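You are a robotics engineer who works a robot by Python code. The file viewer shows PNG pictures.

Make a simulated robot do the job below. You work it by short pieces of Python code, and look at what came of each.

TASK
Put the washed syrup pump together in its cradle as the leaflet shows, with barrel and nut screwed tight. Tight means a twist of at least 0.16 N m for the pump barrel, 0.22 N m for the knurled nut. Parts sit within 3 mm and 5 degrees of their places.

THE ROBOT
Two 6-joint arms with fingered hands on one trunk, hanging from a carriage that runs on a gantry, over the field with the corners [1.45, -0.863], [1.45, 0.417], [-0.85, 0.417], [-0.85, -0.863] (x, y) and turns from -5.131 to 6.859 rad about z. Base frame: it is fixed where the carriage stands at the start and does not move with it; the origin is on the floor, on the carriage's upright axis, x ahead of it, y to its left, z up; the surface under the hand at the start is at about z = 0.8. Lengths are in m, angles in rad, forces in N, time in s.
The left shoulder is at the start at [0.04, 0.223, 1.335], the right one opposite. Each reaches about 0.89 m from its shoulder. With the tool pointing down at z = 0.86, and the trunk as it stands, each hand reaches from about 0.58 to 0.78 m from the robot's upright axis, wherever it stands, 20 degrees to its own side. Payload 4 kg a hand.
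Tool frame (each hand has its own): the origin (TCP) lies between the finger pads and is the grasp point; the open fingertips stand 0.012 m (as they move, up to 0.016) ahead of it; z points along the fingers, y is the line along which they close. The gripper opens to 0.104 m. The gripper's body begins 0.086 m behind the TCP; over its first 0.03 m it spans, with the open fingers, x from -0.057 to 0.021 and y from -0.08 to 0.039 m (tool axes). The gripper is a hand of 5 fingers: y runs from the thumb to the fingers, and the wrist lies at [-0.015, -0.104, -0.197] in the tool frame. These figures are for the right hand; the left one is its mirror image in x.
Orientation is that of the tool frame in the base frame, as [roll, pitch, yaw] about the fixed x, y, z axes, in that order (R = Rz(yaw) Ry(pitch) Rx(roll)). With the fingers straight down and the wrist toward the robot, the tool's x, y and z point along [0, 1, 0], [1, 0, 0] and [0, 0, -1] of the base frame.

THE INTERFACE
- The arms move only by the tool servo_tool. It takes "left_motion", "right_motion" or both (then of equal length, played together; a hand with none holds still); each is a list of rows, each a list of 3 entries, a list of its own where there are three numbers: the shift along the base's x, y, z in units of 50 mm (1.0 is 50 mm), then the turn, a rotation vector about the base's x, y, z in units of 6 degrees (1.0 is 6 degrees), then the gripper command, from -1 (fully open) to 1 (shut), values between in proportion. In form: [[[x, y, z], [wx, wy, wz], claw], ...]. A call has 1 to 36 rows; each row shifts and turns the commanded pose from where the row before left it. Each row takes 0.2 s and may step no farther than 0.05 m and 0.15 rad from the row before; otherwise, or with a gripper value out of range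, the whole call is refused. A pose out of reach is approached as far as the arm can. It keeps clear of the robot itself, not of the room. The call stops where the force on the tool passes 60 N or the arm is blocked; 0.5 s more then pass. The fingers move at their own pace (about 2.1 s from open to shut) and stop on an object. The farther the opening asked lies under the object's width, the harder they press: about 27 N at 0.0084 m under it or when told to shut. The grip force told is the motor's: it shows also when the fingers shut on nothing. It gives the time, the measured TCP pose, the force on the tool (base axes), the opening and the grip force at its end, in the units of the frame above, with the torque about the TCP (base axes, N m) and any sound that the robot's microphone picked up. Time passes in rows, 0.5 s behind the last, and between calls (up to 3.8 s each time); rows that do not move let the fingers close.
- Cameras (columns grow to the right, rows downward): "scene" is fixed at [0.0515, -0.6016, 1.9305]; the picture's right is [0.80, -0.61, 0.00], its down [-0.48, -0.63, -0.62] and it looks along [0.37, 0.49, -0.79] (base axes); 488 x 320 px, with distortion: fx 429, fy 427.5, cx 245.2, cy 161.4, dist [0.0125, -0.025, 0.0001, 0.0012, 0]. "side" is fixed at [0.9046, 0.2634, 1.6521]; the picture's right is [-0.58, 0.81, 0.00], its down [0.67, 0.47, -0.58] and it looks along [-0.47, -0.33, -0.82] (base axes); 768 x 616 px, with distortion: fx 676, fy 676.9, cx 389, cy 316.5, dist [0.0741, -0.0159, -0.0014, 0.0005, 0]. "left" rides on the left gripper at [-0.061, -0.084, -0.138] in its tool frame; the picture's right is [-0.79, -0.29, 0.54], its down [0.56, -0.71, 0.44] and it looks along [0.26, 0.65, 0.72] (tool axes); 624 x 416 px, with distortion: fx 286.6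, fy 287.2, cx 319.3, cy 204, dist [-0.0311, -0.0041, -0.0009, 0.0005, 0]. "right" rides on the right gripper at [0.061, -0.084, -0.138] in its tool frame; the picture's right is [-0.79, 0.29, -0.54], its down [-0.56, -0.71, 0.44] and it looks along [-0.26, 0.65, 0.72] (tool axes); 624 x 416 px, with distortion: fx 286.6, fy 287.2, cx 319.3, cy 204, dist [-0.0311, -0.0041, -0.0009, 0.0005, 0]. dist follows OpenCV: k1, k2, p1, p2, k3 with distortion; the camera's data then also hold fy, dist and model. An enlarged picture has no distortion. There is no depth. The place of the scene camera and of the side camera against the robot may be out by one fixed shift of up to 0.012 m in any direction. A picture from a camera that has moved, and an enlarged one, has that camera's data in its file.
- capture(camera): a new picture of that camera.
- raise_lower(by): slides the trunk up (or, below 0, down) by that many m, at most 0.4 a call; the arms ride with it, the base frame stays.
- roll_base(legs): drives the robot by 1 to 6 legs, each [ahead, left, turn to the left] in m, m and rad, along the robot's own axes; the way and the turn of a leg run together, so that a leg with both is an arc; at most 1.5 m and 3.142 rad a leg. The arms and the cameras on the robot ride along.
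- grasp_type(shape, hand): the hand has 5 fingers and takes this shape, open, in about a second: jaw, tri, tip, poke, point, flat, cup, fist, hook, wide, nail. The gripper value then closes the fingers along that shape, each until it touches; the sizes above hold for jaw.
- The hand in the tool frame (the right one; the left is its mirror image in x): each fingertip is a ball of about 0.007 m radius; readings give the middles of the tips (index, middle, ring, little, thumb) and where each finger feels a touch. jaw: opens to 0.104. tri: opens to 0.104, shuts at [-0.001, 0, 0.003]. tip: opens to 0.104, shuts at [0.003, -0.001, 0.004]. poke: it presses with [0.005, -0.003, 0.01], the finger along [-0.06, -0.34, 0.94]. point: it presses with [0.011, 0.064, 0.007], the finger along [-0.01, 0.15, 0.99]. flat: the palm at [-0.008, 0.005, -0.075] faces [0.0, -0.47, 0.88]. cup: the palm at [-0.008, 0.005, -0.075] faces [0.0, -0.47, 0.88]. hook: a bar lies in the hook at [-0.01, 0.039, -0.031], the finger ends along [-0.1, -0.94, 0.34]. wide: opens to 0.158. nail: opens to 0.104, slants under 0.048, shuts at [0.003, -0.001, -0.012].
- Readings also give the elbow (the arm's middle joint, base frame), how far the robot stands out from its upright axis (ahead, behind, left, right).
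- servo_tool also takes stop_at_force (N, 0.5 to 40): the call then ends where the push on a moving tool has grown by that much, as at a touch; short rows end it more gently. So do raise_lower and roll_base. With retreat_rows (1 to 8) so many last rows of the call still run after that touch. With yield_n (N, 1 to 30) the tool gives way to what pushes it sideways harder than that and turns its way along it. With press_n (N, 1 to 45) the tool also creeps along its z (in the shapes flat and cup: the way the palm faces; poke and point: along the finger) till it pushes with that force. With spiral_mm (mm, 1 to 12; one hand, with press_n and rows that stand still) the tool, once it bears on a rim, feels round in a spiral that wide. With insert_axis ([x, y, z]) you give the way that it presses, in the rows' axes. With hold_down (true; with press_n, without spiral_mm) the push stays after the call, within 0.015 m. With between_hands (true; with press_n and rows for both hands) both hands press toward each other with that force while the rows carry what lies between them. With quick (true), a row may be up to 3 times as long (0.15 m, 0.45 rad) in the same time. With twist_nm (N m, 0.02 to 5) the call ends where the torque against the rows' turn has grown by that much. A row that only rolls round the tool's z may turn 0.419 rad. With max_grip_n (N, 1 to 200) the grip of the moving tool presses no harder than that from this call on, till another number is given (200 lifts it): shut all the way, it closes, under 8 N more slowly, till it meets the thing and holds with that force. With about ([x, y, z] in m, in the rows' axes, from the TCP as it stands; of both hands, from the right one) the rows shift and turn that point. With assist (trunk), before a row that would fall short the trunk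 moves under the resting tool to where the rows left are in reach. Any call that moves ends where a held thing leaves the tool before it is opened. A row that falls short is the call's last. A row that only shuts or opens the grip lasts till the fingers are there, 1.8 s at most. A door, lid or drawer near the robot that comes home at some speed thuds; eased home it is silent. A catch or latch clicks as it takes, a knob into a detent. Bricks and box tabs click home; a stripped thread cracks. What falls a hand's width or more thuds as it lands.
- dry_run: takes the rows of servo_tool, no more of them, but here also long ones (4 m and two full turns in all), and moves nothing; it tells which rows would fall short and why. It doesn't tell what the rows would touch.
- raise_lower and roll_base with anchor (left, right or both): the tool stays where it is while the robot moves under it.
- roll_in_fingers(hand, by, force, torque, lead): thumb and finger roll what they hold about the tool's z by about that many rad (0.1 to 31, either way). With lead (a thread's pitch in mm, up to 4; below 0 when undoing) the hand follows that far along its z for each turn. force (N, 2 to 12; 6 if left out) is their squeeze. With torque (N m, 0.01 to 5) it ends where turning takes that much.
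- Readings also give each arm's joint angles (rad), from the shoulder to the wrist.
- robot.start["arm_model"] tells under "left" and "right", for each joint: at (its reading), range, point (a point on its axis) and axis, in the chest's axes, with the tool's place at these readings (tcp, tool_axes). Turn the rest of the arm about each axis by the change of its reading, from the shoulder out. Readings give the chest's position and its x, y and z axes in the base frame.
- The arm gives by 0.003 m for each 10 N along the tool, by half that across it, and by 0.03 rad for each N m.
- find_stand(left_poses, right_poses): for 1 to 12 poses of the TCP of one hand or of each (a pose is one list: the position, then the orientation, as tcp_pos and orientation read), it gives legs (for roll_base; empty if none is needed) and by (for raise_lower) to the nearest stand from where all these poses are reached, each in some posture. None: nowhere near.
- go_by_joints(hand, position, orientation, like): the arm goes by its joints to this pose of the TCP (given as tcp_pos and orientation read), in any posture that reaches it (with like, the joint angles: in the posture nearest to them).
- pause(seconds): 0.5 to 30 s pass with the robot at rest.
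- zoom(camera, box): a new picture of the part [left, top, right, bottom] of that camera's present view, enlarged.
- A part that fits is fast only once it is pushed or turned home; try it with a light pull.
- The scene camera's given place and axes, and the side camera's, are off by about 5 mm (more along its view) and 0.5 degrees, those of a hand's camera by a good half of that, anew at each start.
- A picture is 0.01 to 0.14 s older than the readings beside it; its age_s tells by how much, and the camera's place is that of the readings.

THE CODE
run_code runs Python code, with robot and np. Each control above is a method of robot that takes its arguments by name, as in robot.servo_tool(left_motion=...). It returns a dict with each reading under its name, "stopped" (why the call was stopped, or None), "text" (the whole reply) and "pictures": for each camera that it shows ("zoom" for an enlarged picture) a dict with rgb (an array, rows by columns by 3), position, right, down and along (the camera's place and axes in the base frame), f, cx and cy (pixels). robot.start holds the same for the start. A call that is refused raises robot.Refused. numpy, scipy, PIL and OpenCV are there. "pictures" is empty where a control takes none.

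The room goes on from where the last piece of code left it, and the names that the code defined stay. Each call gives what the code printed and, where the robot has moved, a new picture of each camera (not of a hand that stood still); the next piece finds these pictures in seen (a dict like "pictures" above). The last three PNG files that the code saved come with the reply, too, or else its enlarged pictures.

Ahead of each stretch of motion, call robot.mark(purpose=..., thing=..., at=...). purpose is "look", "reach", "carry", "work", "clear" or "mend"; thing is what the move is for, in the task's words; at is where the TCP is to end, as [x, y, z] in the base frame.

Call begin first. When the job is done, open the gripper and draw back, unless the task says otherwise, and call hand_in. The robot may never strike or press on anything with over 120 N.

Request:
begin()

```text
The code runs in /workdir/runs/start0.
clock: 0.0
left_tcp_pos: [0.5443, 0.3042, 1.0608]
left_orientation: [-3.14, 0.0, 1.571]
left_force: [0.0, -0.1, 0.7]
left_torque: [-0.03, -0.01, 0.0]
left_width: 0.1038
left_finger_force: 0.1
left_shape: jaw
left_fingertips: [[-0.0117, 0.058, 0.0033], [0.0104, 0.0592, 0.0039], [0.0312, 0.059, 0.0003], [0.0551, 0.0544, -0.0179], [0.0002, -0.0594, 0.0017]]
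left_joint angles: [0.445, 0.133, 0.0, 1.997, 0.134, -1.791, 0.056]
left_elbow: [0.2141, 0.2705, 1.0406]
right_tcp_pos: [0.5349, -0.2157, 1.07]
right_orientation: [3.141, -0.008, 1.564]
right_force: [-0.3, -0.3, -0.1]
right_torque: [0.02, 0.01, -0.02]
right_width: 0.1035
right_finger_force: 0.1
right_shape: jaw
right_fingertips: [[0.0106, 0.0585, 0.0026], [-0.0099, 0.059, 0.0036], [-0.0315, 0.0583, -0.0001], [-0.0549, 0.0545, -0.0176], [-0.0004, -0.0591, 0.0016]]
right_joint angles: [0.469, 0.297, 0.0, 1.991, -2.84, 1.796, -3.011]
right_elbow: [0.2168, -0.3245, 1.0532]
trunk travel left (down, up): [-0.668, 0.132]
robot x, y, heading: [-0.0014, 0.0007, -0.002]
stands out: [0.62, 0.094, 0.366, 0.385]
chest position: [-0.0001, -0.0015, 1.3341]
chest axes: [[1.0, 0.0, 0.0], [0.0, 1.0, 0.0], [0.0, 0.0, 1.0]]
at 0 s; pictures: scene, right, left, side
```

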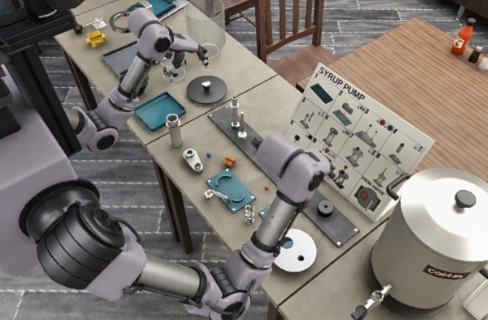

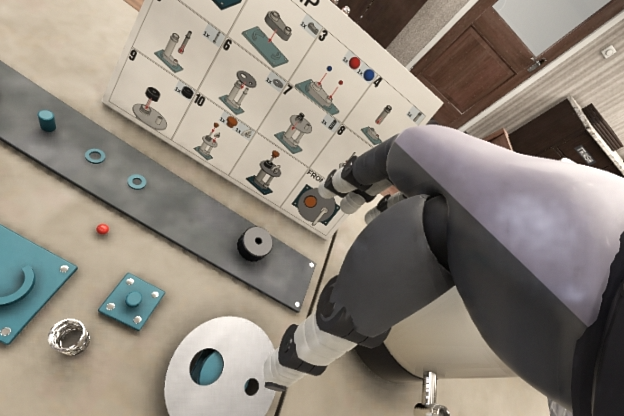

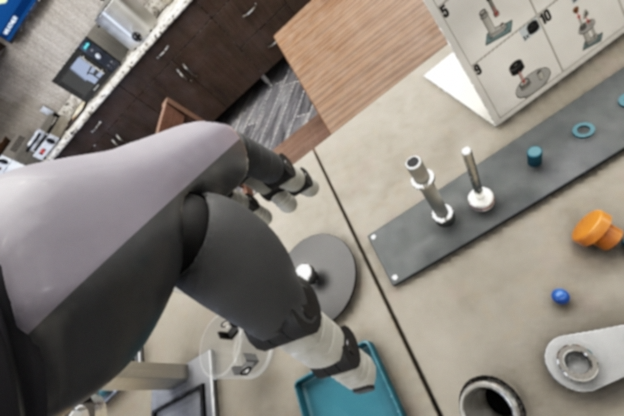

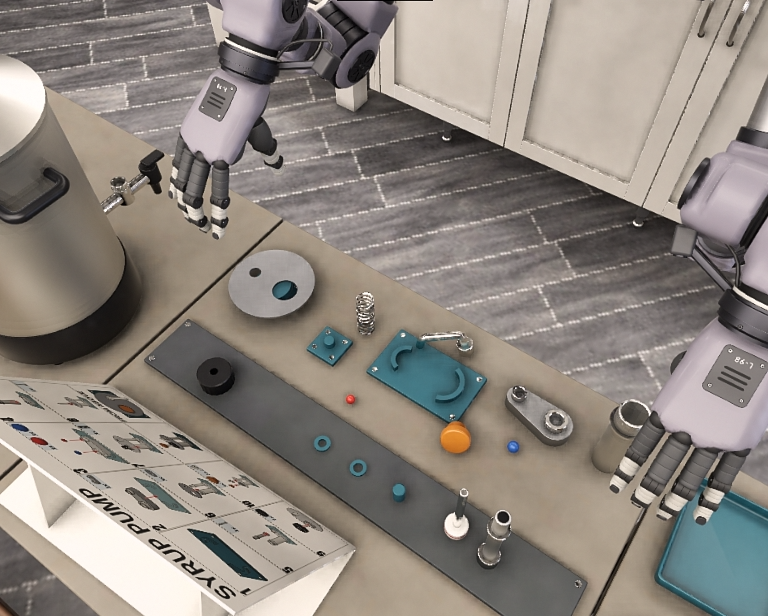

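```python
from PIL import Image
import cv2
def save(p,name):
    Image.fromarray(np.asarray(p['rgb']).astype(np.uint8)).save(name)
r=robot.zoom(camera='scene',box=[280,55,440,225]); print(r['text']); save(r['pictures']['zoom'],'a.png')
r=robot.zoom(camera='right',box=[100,0,450,240]); save(r['pictures']['zoom'],'b.png')
print(r['pictures']['zoom']['rgb'].shape)
print(robot.start.keys())
print({k:v for k,v in robot.start['pictures']['side'].items() if k!='rgb'})
```

```text
1.88 times; it has an f, cx and cy of its own
(414, 624, 3)
dict_keys(['stopped', 'text', 'clock', 'left_tcp_pos', 'left_orientation', 'left_force', 'left_torque', 'left_width', 'left_finger_force', 'left_shape', 'left_fingertips', 'left_joint angles', 'left_elbow', 'right_tcp_pos', 'right_orientation', 'right_force', 'right_torque', 'right_width', 'right_finger_force', 'right_shape', 'right_fingertips', 'right_joint angles', 'right_elbow', 'trunk travel left (down, up)', 'robot x, y, heading', 'stands out', 'chest position', 'chest axes', 'pictures', 'arm_model'])
{'position': array([0.9046, 0.2634, 1.6521]), 'right': array([-0.5795,  0.8149,  0.    ]), 'down': array([ 0.6652,  0.4731, -0.5776]), 'along': array([-0.4707, -0.3348, -0.8163]), 'f': 676.0, 'cx': 389.0, 'cy': 316.5, 'fy': 676.9, 'dist': array([ 0.0741, -0.0159, -0.0014,  0.0005,  0.    ]), 'model': 'radial', 'age_s': 0.134}
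at 0 s; pictures: a.png, b.png
```

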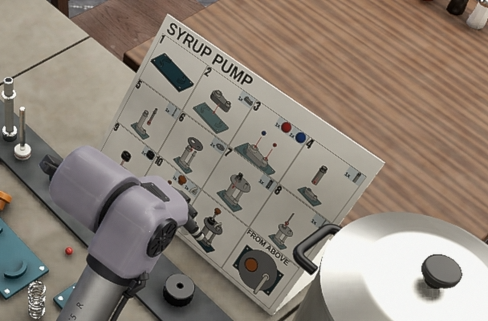

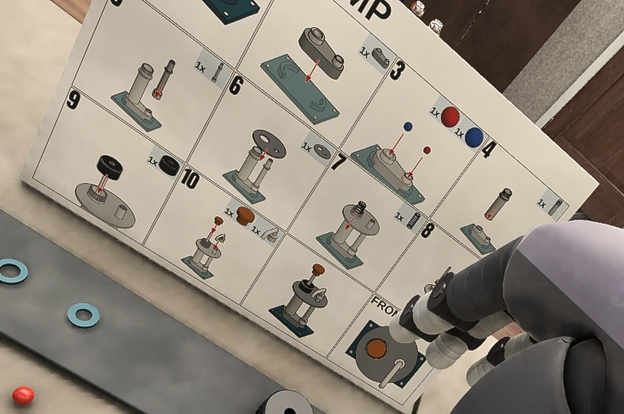

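```python
def Z(cam,box):
    return robot.zoom(camera=cam,box=[int(b) for b in box])['pictures']['zoom']
def zc(cam,u,v,s=6):
    W,H={'scene':(488,320),'side':(768,616),'left':(624,416),'right':(624,416)}[cam]
    w,h=W/s,H/s
    l=min(max(u-w/2,0),W-w); t=min(max(v-h/2,0),H-h)
    return Z(cam,[l,t,l+w,t+h])
def up(a,k): return cv2.resize(np.asarray(a).astype(np.uint8),None,fx=k,fy=k,interpolation=cv2.INTER_CUBIC)
def sv(a,name): Image.fromarray(np.asarray(a).astype(np.uint8)).save(name)
ps=[zc('right',u,v) for u,v in [(268,35),(330,80),(385,122),(180,45),(243,90),(300,130)]]
sv(np.vstack([np.hstack([p['rgb'] for p in ps[i:i+2]]) for i in (0,2,4)]),'a.png')
ps=[zc('right',u,v) for u,v in [(155,108),(215,138),(265,170),(318,200)]]
sv(np.vstack([np.hstack([p['rgb'] for p in ps[i:i+2]]) for i in (0,2)]),'b.png')
ps=[zc('scene',u,v) for u,v in [(335,90),(385,125),(380,175),(340,135)]]
sv(up(np.vstack([np.hstack([p['rgb'] for p in ps[i:i+2]]) for i in (0,2)]),1.4),'c.png')
```

```text
at 0 s; pictures: a.png, b.png, c.png
```

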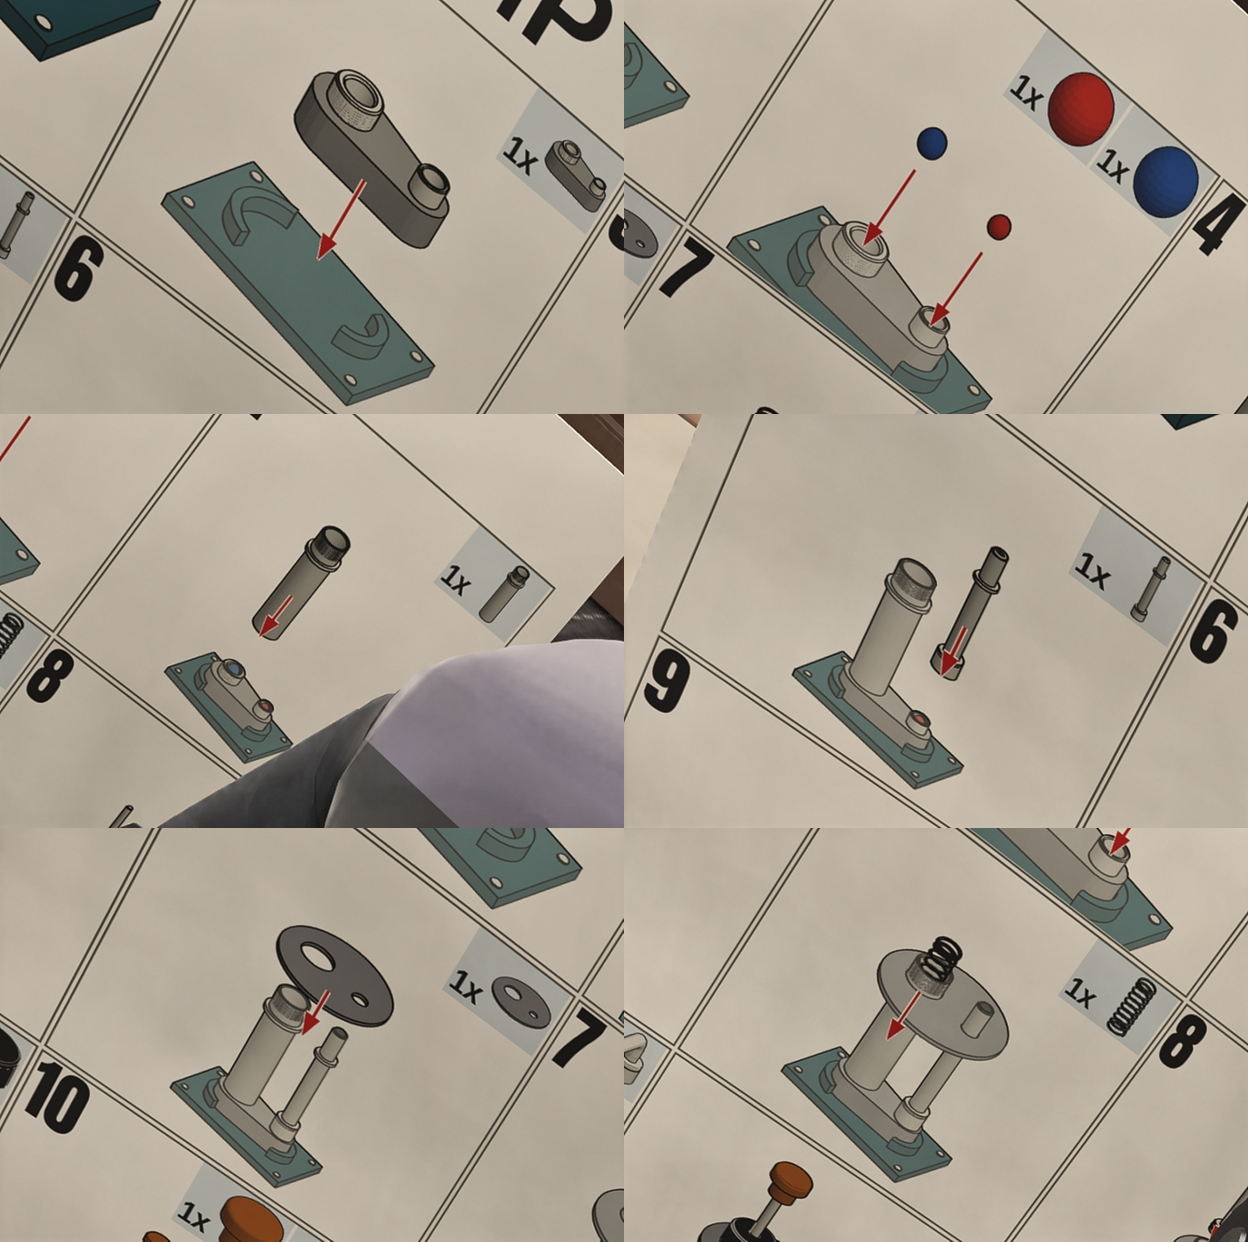

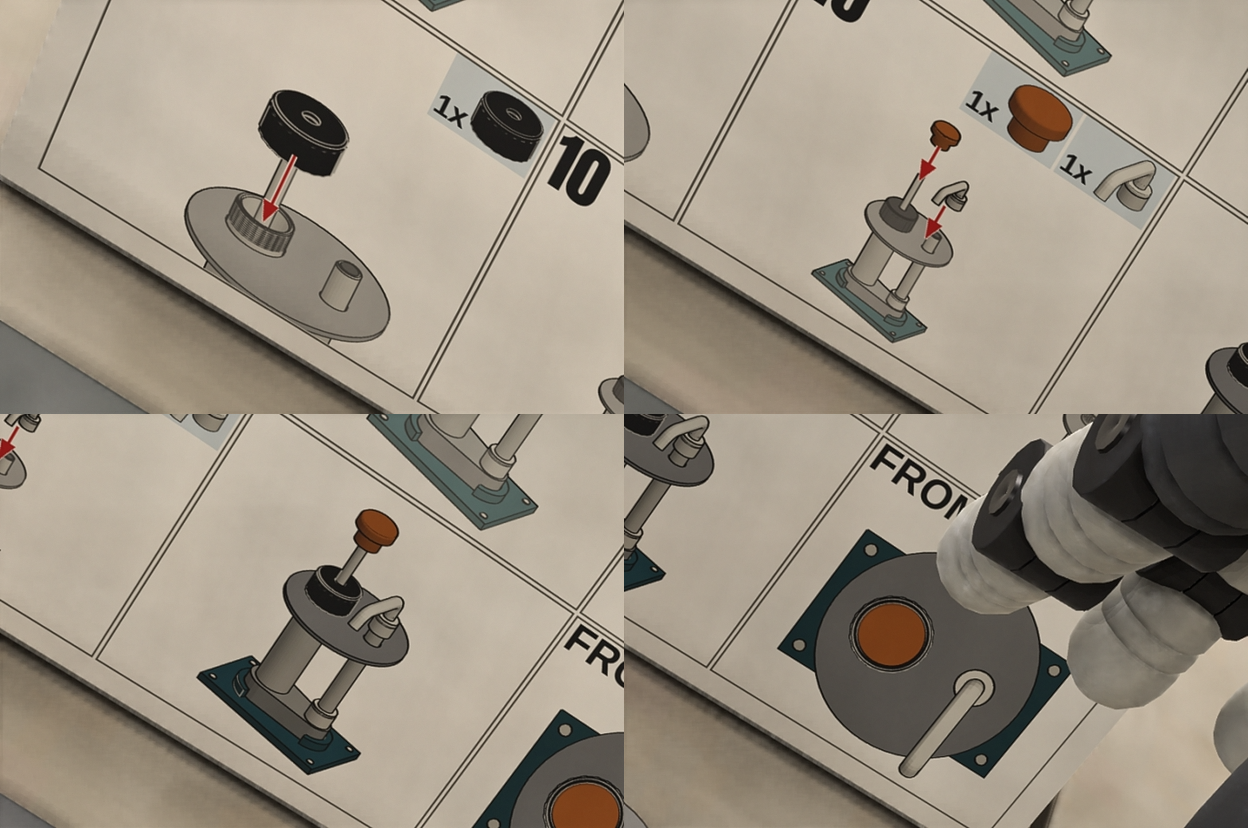

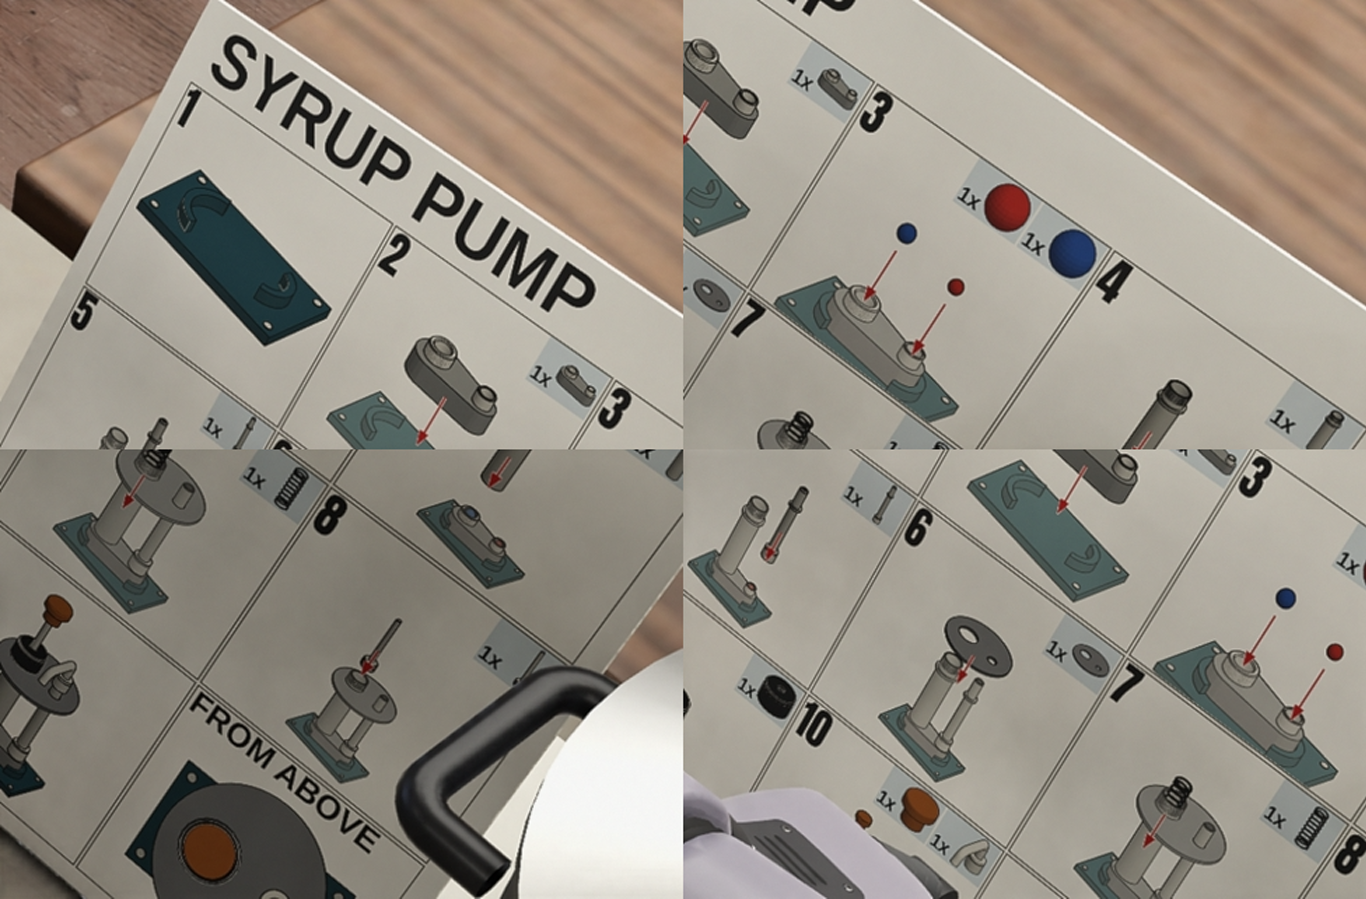

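```python
SZ={}
for n,(u,v) in dict(lid=(272,285),spring=(350,330),cradle=(428,375),body=(540,420),barrel=(622,435),knob=(470,440),nut=(215,375),riser=(478,530),rings=(355,465),red=(350,400)).items():
    SZ[n]=zc('side',u,v)
def grid(ims,n=2):
    ims=[np.asarray(i['rgb'] if isinstance(i,dict) else i) for i in ims]
    h=max(i.shape[0] for i in ims); w=max(i.shape[1] for i in ims)
    ims=[np.pad(i,((0,h-i.shape[0]),(0,w-i.shape[1]),(0,0))) for i in ims]
    while len(ims)%n: ims.append(np.zeros_like(ims[0]))
    return np.vstack([np.hstack(ims[i:i+n]) for i in range(0,len(ims),n)])
print([SZ[k]['rgb'].shape for k in SZ])
sv(grid([SZ[k] for k in ['lid','spring','cradle','body']]),'a.png')
sv(grid([SZ[k] for k in ['barrel','knob','nut','riser']]),'b.png')
```

```text
[(614, 768, 3), (614, 768, 3), (614, 768, 3), (614, 768, 3), (614, 768, 3), (614, 768, 3), (614, 768, 3), (614, 768, 3), (614, 768, 3), (614, 768, 3)]
at 0 s; pictures: a.png, b.png
```

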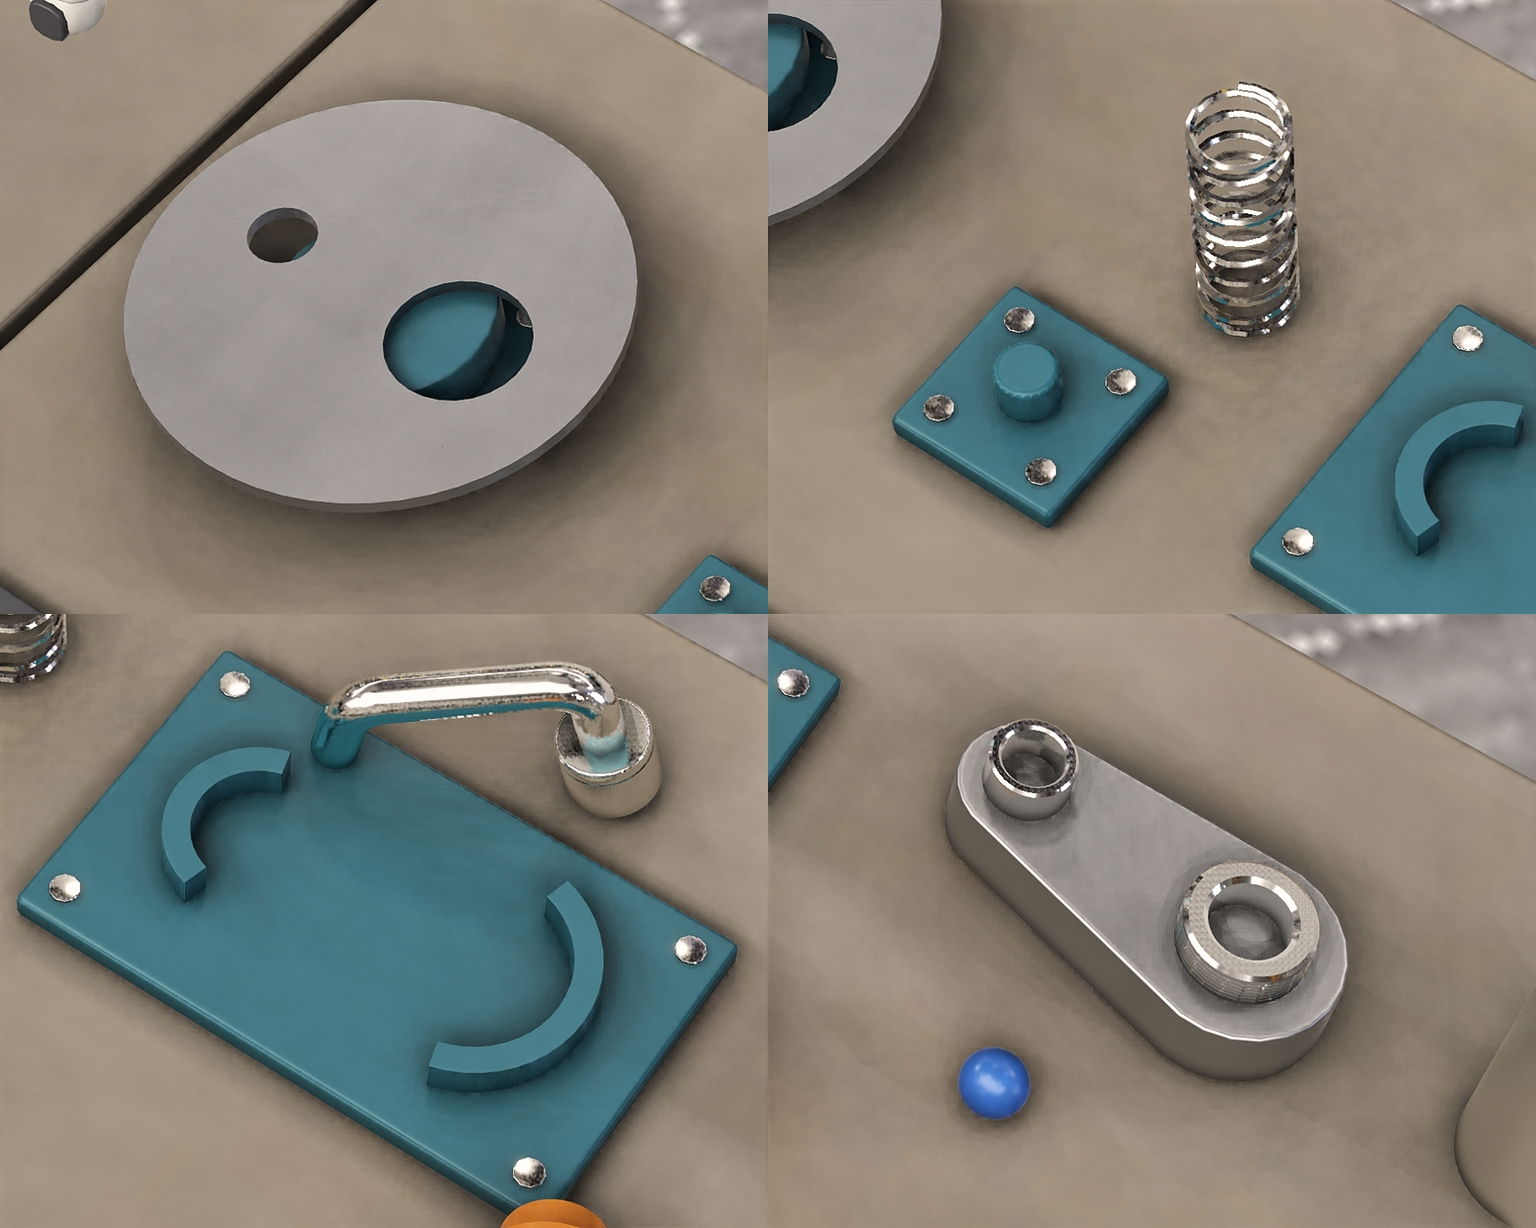

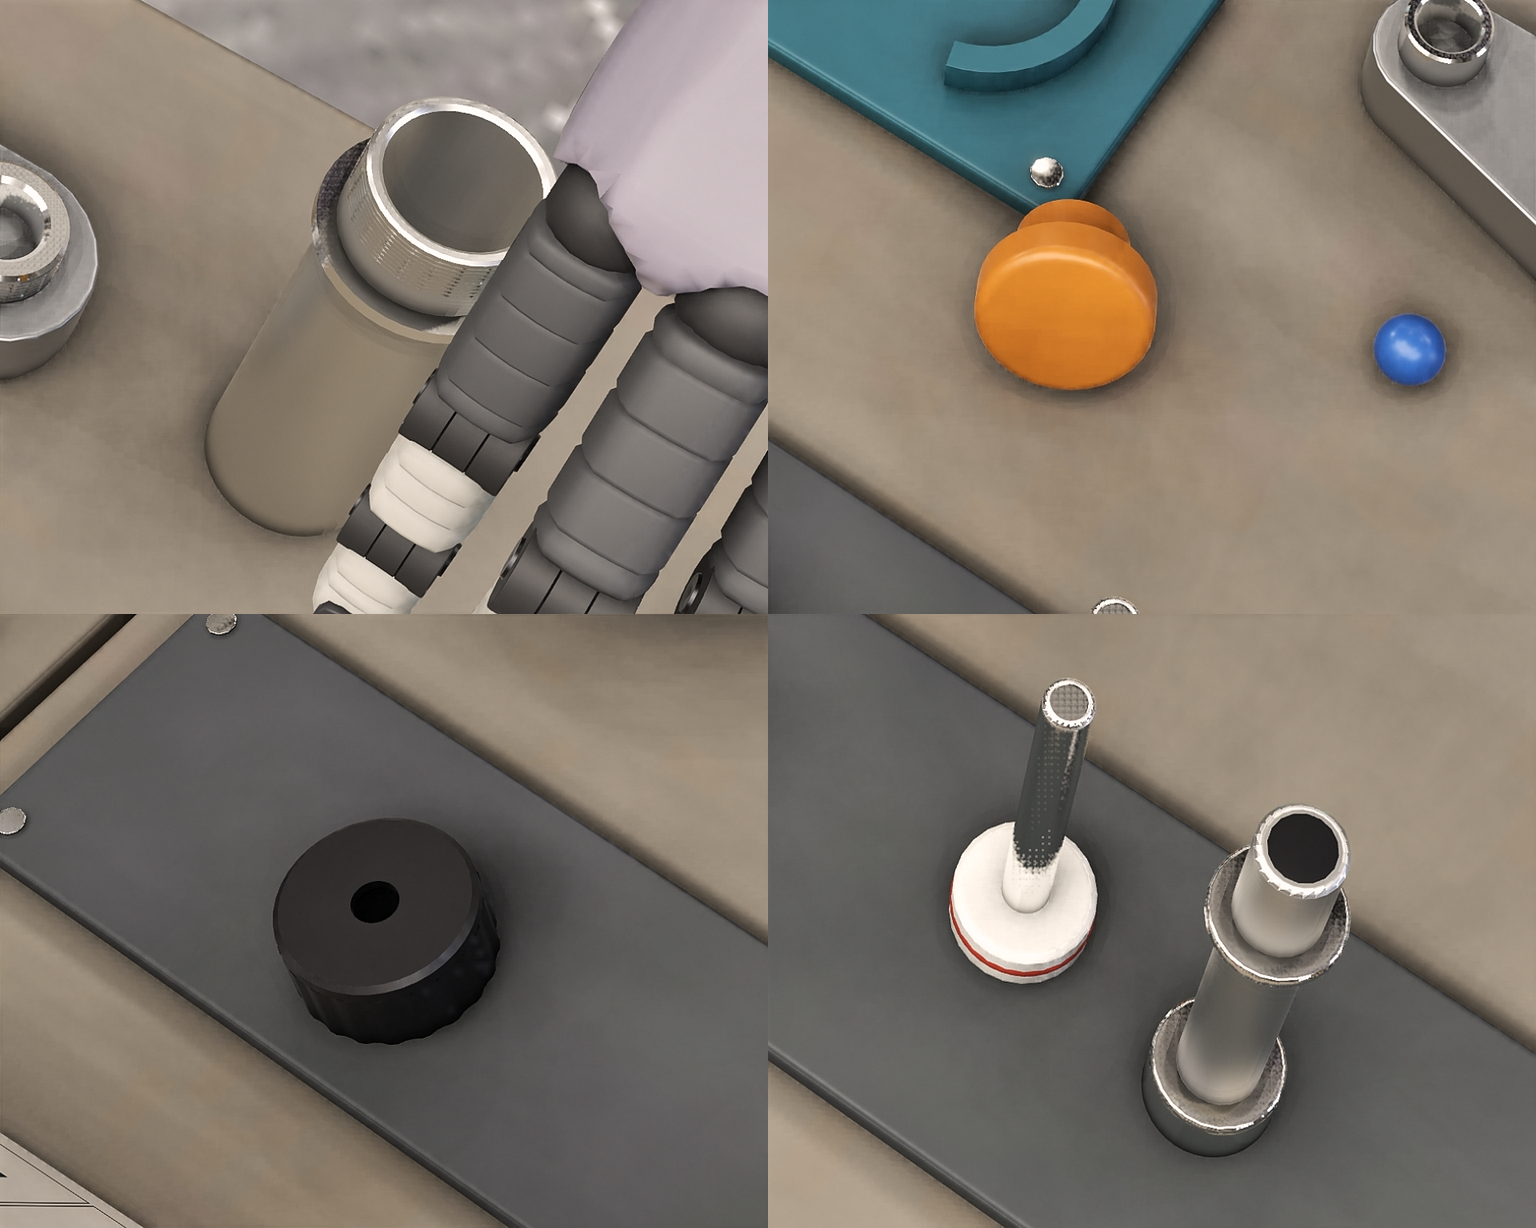

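```python
CZ={}
for n,(u,v) in dict(barrel=(180,140),knob=(215,165),cradle=(230,195),spring=(255,210),lid=(290,250),riser=(238,120),nut=(325,210)).items():
    CZ[n]=zc('scene',u,v)
sv(up(grid([CZ[k] for k in ['barrel','knob','cradle','spring','lid','riser']]),1.5),'a.png')
LZ={}
for n,(u,v) in dict(knob=(595,235),body=(575,362),barrel=(495,385),riser=(430,190),plunger=(478,180),blue=(560,297)).items():
    LZ[n]=zc('left',u,v,5)
sv(grid([LZ[k] for k in LZ]),'b.png')
RZ={}
for n,(u,v) in dict(cradle=(45,290),spring=(70,335),lid=(222,368),nut=(255,243),red=(110,235),peg=(130,300)).items():
    RZ[n]=zc('right',u,v,4)
sv(grid([RZ[k] for k in RZ]),'c.png')
```

```text
at 0 s; pictures: a.png, b.png, c.png
```

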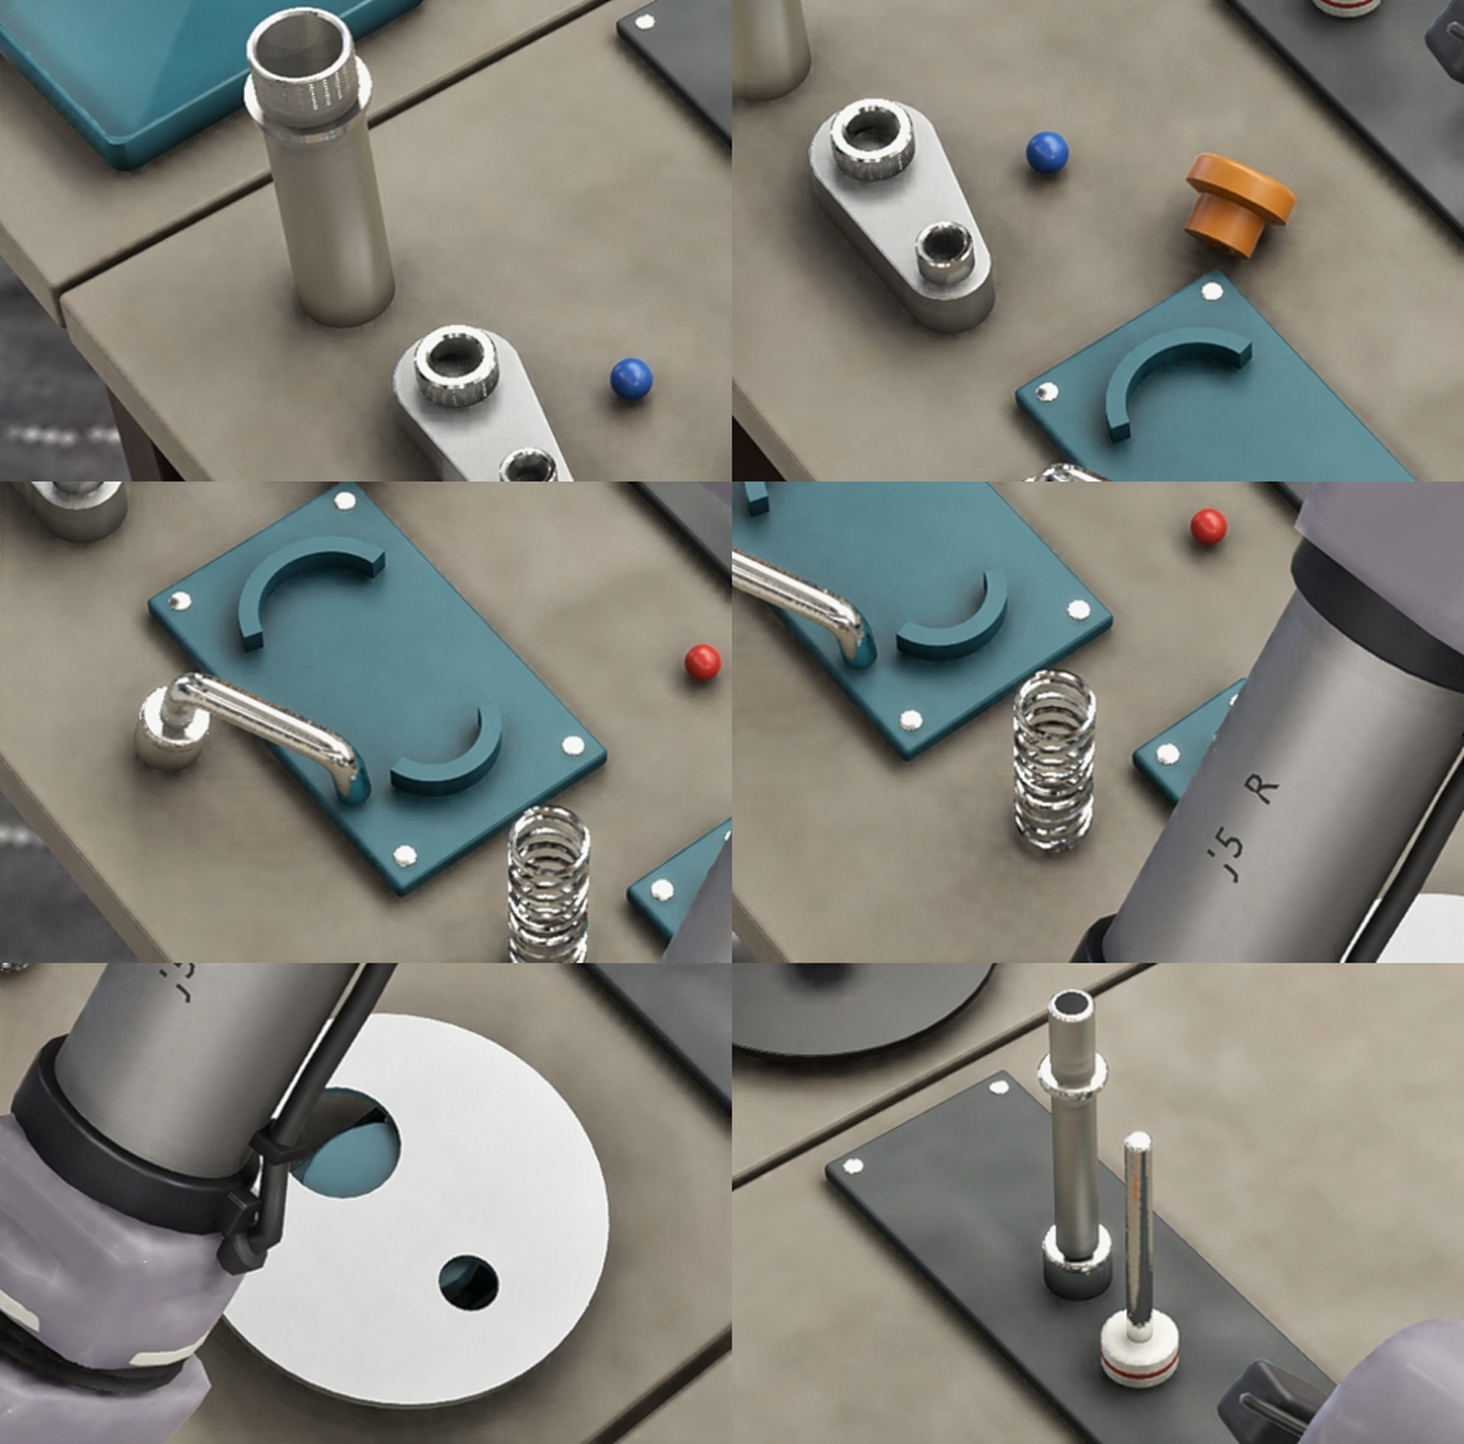

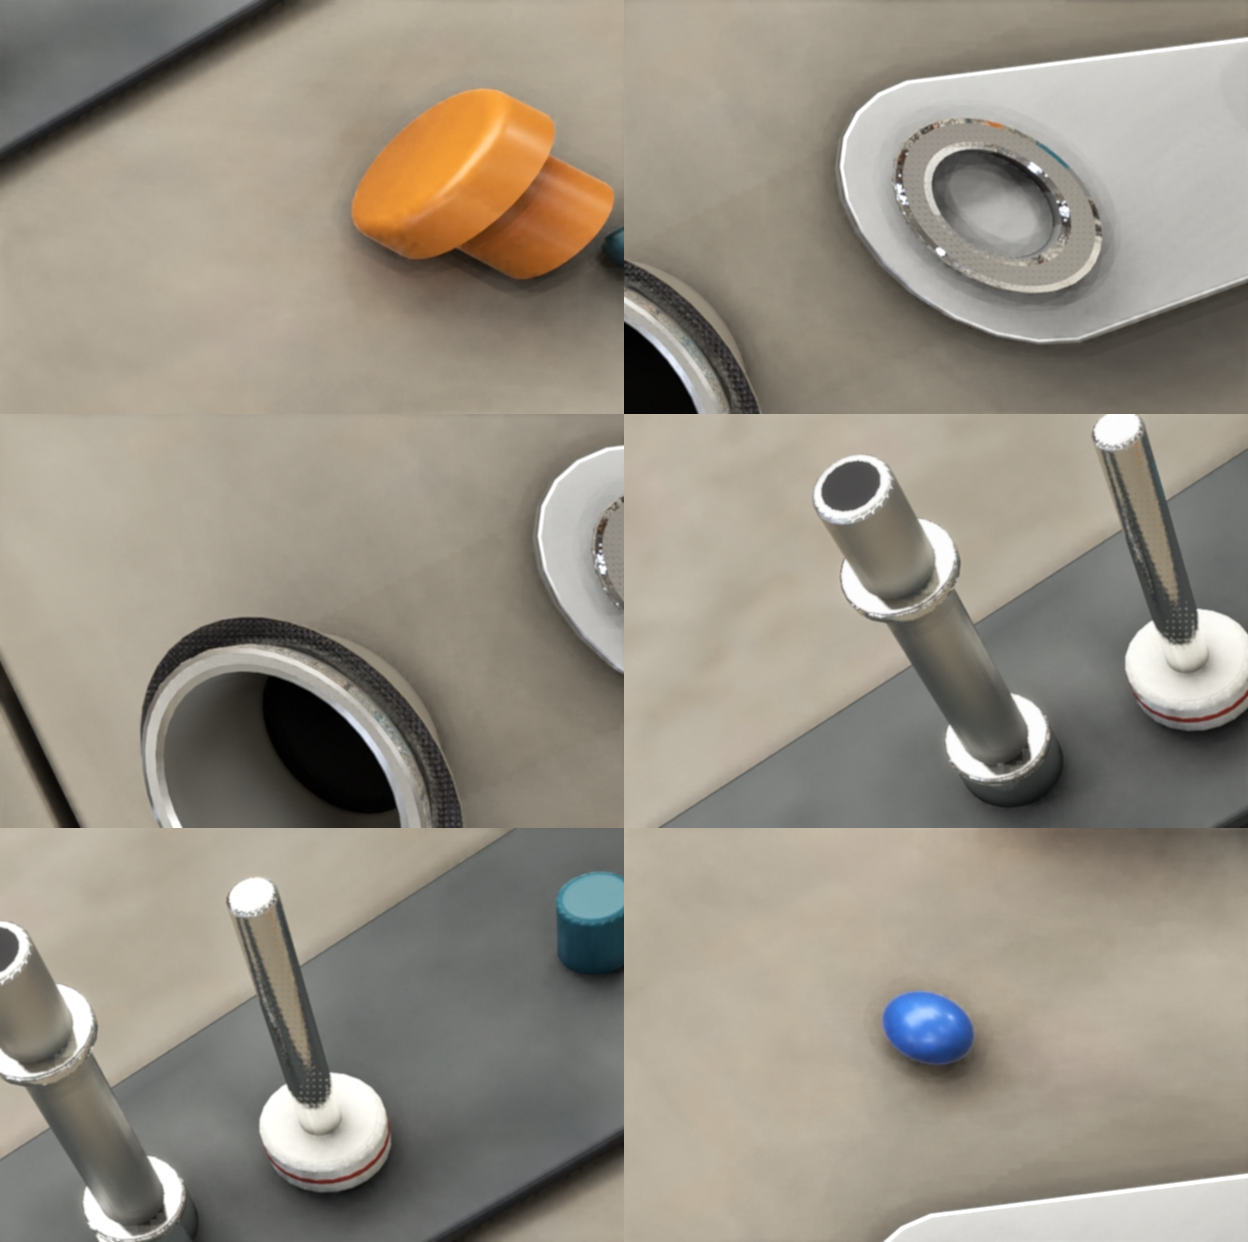

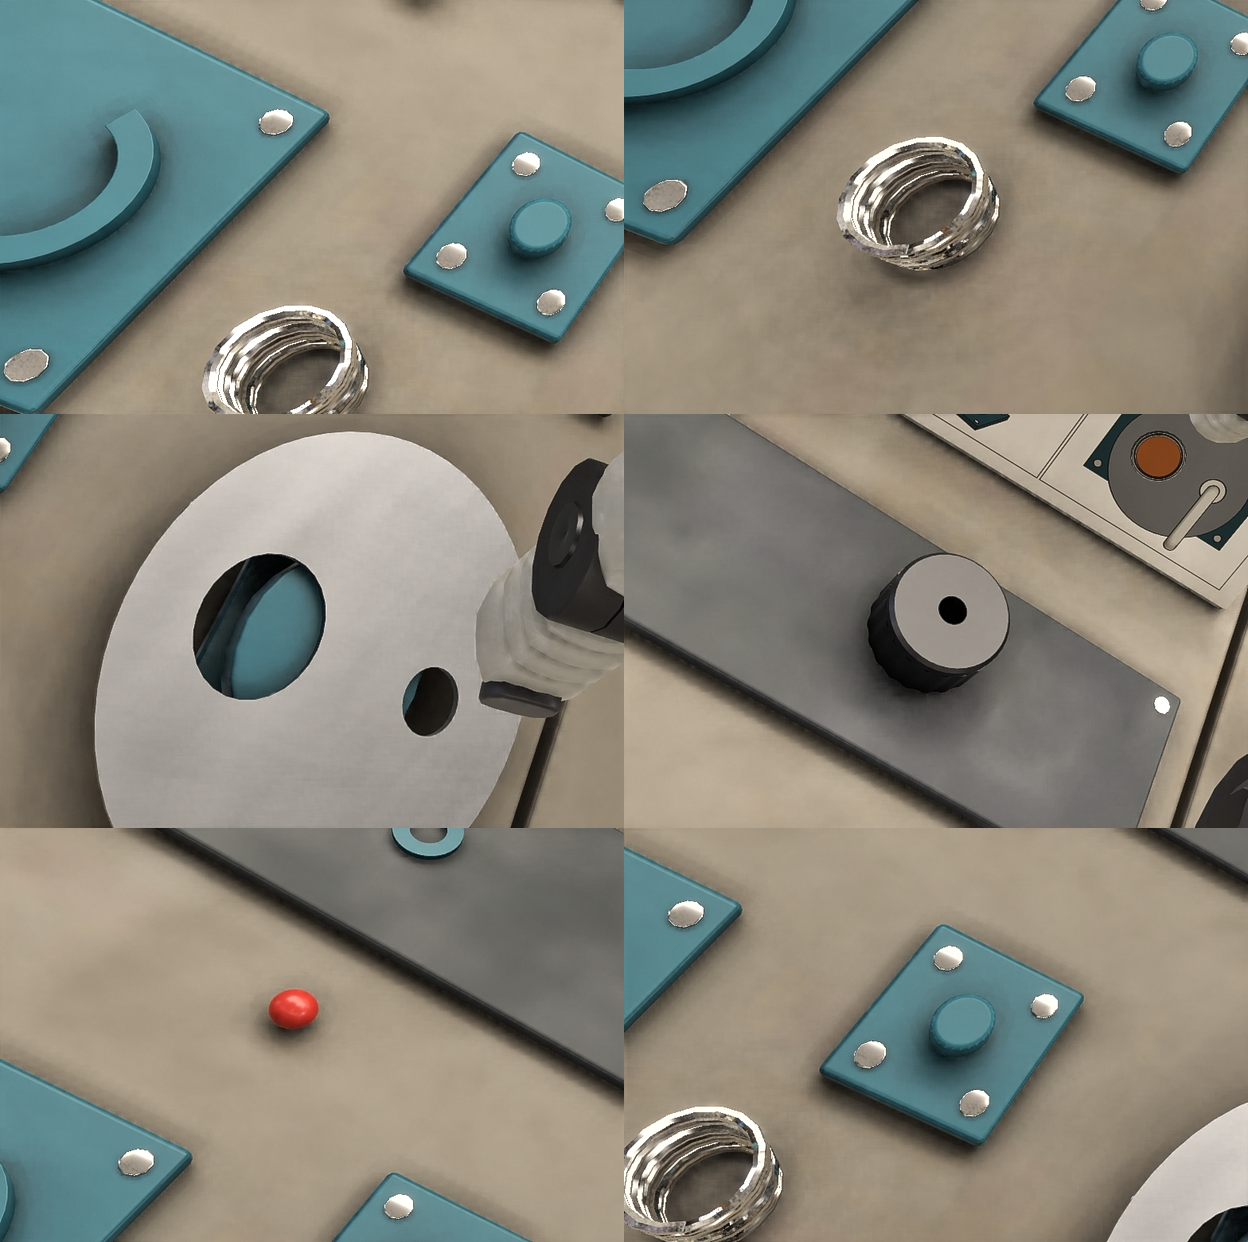

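```python
from scipy.spatial.transform import Rotation as Rot
from scipy.optimize import least_squares
np.set_printoptions(precision=4,suppress=True,linewidth=160)
for D,k in ((SZ,'cradle'),(CZ,'cradle'),(LZ,'knob'),(RZ,'peg')):
    print({a:b for a,b in D[k].items() if a!='rgb'},D[k]['rgb'].shape)
def camR(p):
    R=np.array([p['right'],p['down'],p['along']],float).T
    U,_,V=np.linalg.svd(R); return U@V
def ray0(p,u,v):
    d=camR(p)@np.array([(u-p['cx'])/p['f'],(v-p['cy'])/p.get('fy',p['f']),1]); return np.array(p['position'],float),d/np.linalg.norm(d)
def tri(rays):
    A=np.zeros((3,3));b=np.zeros(3)
    for o,d in rays:
        M=np.eye(3)-np.outer(d,d);A+=M;b+=M@o
    X=np.linalg.solve(A,b)
    return X,[round(1000*np.linalg.norm(np.cross(X-o,d)),2) for o,d in rays]
def onz(r,z):
    o,d=r; return o+d*(z-o[2])/d[2]
print('cr1',tri([ray0(SZ['cradle'],64,888-614),ray0(CZ['cradle'],573/1.5,(745-481.5)/1.5),ray0(RZ['cradle'],276,121)]))
print('cr2',tri([ray0(SZ['cradle'],234,684-614),ray0(CZ['cradle'],404/1.5,(856-481.5)/1.5),ray0(RZ['cradle'],26,365)]))
print('blue',tri([ray0(SZ['body'],994-768,1083-614),ray0(CZ['barrel'],631/1.5,379/1.5),ray0(LZ['blue'],928-624,1027-828)]))
print(robot.start['arm_model'])
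print(robot.start['text'])
```

```text
{'position': array([0.9046, 0.2634, 1.6521]), 'right': array([-0.5795,  0.8149,  0.    ]), 'down': array([ 0.6652,  0.4731, -0.5776]), 'along': array([-0.4707, -0.3348, -0.8163]), 'f': 4041.3, 'cx': 151.4, 'cy': -38.8, 'age_s': 0.134} (614, 768, 3)
{'position': array([ 0.0515, -0.6016,  1.9305]), 'right': array([ 0.7952, -0.6063,  0.    ]), 'down': array([-0.4779, -0.6268, -0.6154]), 'along': array([ 0.3731,  0.4894, -0.7882]), 'f': 2586.2, 'cx': 338.6, 'cy': -40.0, 'age_s': 0.111} (321, 488, 3)
{'position': array([0.46  , 0.2426, 1.1983]), 'right': array([-0.2901, -0.7881, -0.5428]), 'down': array([-0.7058,  0.5593, -0.4349]), 'along': array([ 0.6463,  0.2569, -0.7185]), 'f': 1298.7, 'cx': -824.3, 'cy': 60.5, 'age_s': 0.115} (414, 624, 3)
{'position': array([ 0.4489, -0.1558,  1.2091]), 'right': array([ 0.2842, -0.7938,  0.5378]), 'down': array([-0.7078, -0.552 , -0.4407]), 'along': array([ 0.6467, -0.2554, -0.7187]), 'f': 1059.9, 'cx': 1038.3, 'cy': -162.4, 'age_s': 0.136} (414, 624, 3)
cr1 (array([ 0.5115, -0.0442,  0.8195]), [np.float64(2.17), np.float64(7.22), np.float64(9.1)])
cr2 (array([ 0.4401, -0.0444,  0.8189]), [np.float64(2.05), np.float64(7.15), np.float64(9.07)])
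blue (array([0.5015, 0.1781, 0.8242]), [np.float64(1.64), np.float64(5.59), np.float64(4.59)])
{'left': {'at': [0.44506, 0.13352, 0.0, 1.99596, 0.13387, -1.79141, 0.05585], 'range': [[-1.15192, 2.96706], [-0.40143, 2.56563], [0.0, 0.0], [0.03491, 2.51327], [-2.86234, 2.86234], [-2.00713, 2.00713], [-3.00197, 3.00197]], 'point': [[0.04, 0.1524, 0.0], [0.04, 0.223, 0.0], [0.084, 0.2367, -0.0923], [0.2141, 0.2688, -0.2948], [0.3011, 0.267, -0.2389], [0.4396, 0.318, -0.0769], [0.4727, 0.318, -0.1208]], 'axis': [[0.0, -1.0, 0.0], [0.9026, 0.0, 0.4305], [0.0, 0.0, 0.0], [0.0573, -0.9911, -0.1201], [-0.6463, 0.0549, -0.7611], [-0.0447, -0.9984, -0.034], [-0.6018, -0.0002, 0.7986]], 'slides': [False, False, False, False, False, False, False], 'tcp': [0.544, 0.3031, -0.2741], 'tool_axes': [[0.0002, 1.0, 0.0005], [1.0, -0.0002, 0.0], [0.0, 0.0005, -1.0]]}, 'right': {'at': [0.46949, 0.29583, 0.0, 1.99212, -2.83965, 1.79559, -3.00999], 'range': [[-1.15192, 2.96706], [-0.40143, 2.56563], [0.0, 0.0], [0.03491, 2.51327], [-2.86234, 2.86234], [-2.00713, 2.00713], [-3.00197, 3.00197]], 'point': [[0.04, -0.1523, 0.0], [0.04, -0.223, 0.0], [0.0847, -0.2531, -0.0881], [0.2159, -0.3233, -0.2798], [0.3019, -0.3196, -0.2225], [0.4294, -0.2325, -0.067], [0.4626, -0.2323, -0.1109]], 'axis': [[0.0, -1.0, 0.0], [-0.8918, 0.0, -0.4524], [0.0, 0.0, 0.0], [-0.1319, -0.9566, 0.26], [0.6369, 0.1192, 0.7617], [-0.1, 0.9924, -0.0717], [0.6032, 0.0031, -0.7976]], 'slides': [False, False, False, False, False, False, False], 'tcp': [0.5342, -0.2165, -0.264], 'tool_axes': [[0.0047, 1.0, 0.0075], [1.0, -0.0048, 0.0017], [0.0018, 0.0075, -1.0]]}}
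clock: 0.0
left_tcp_pos: [0.5443, 0.3042, 1.0608]
left_orientation: [-3.14, 0.0, 1.571]
left_force: [0.0, -0.1, 0.7]
left_torque: [-0.03, -0.01, 0.0]
left_width: 0.1038
left_finger_force: 0.1
left_shape: jaw
left_fingertips: [[-0.0117, 0.058, 0.0033], [0.0104, 0.0592, 0.0039], [0.0312, 0.059, 0.0003], [0.0551, 0.0544, -0.0179], [0.0002, -0.0594, 0.0017]]
left_joint angles: [0.445, 0.133, 0.0, 1.997, 0.134, -1.791, 0.056]
left_elbow: [0.2141, 0.2705, 1.0406]
right_tcp_pos: [0.5349, -0.2157, 1.07]
right_orientation: [3.141, -0.008, 1.564]
right_force: [-0.3, -0.3, -0.1]
right_torque: [0.02, 0.01, -0.02]
right_width: 0.1035
right_finger_force: 0.1
right_shape: jaw
right_fingertips: [[0.0106, 0.0585, 0.0026], [-0.0099, 0.059, 0.0036], [-0.0315, 0.0583, -0.0001], [-0.0549, 0.0545, -0.0176], [-0.0004, -0.0591, 0.0016]]
right_joint angles: [0.469, 0.297, 0.0, 1.991, -2.84, 1.796, -3.011]
right_elbow: [0.2168, -0.3245, 1.0532]
trunk travel left (down, up): [-0.668, 0.132]
robot x, y, heading: [-0.0014, 0.0007, -0.002]
stands out: [0.62, 0.094, 0.366, 0.385]
chest position: [-0.0001, -0.0015, 1.3341]
chest axes: [[1.0, 0.0, 0.0], [0.0, 1.0, 0.0], [0.0, 0.0, 1.0]]
at 0 s; pictures: none, as the robot has not moved
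```

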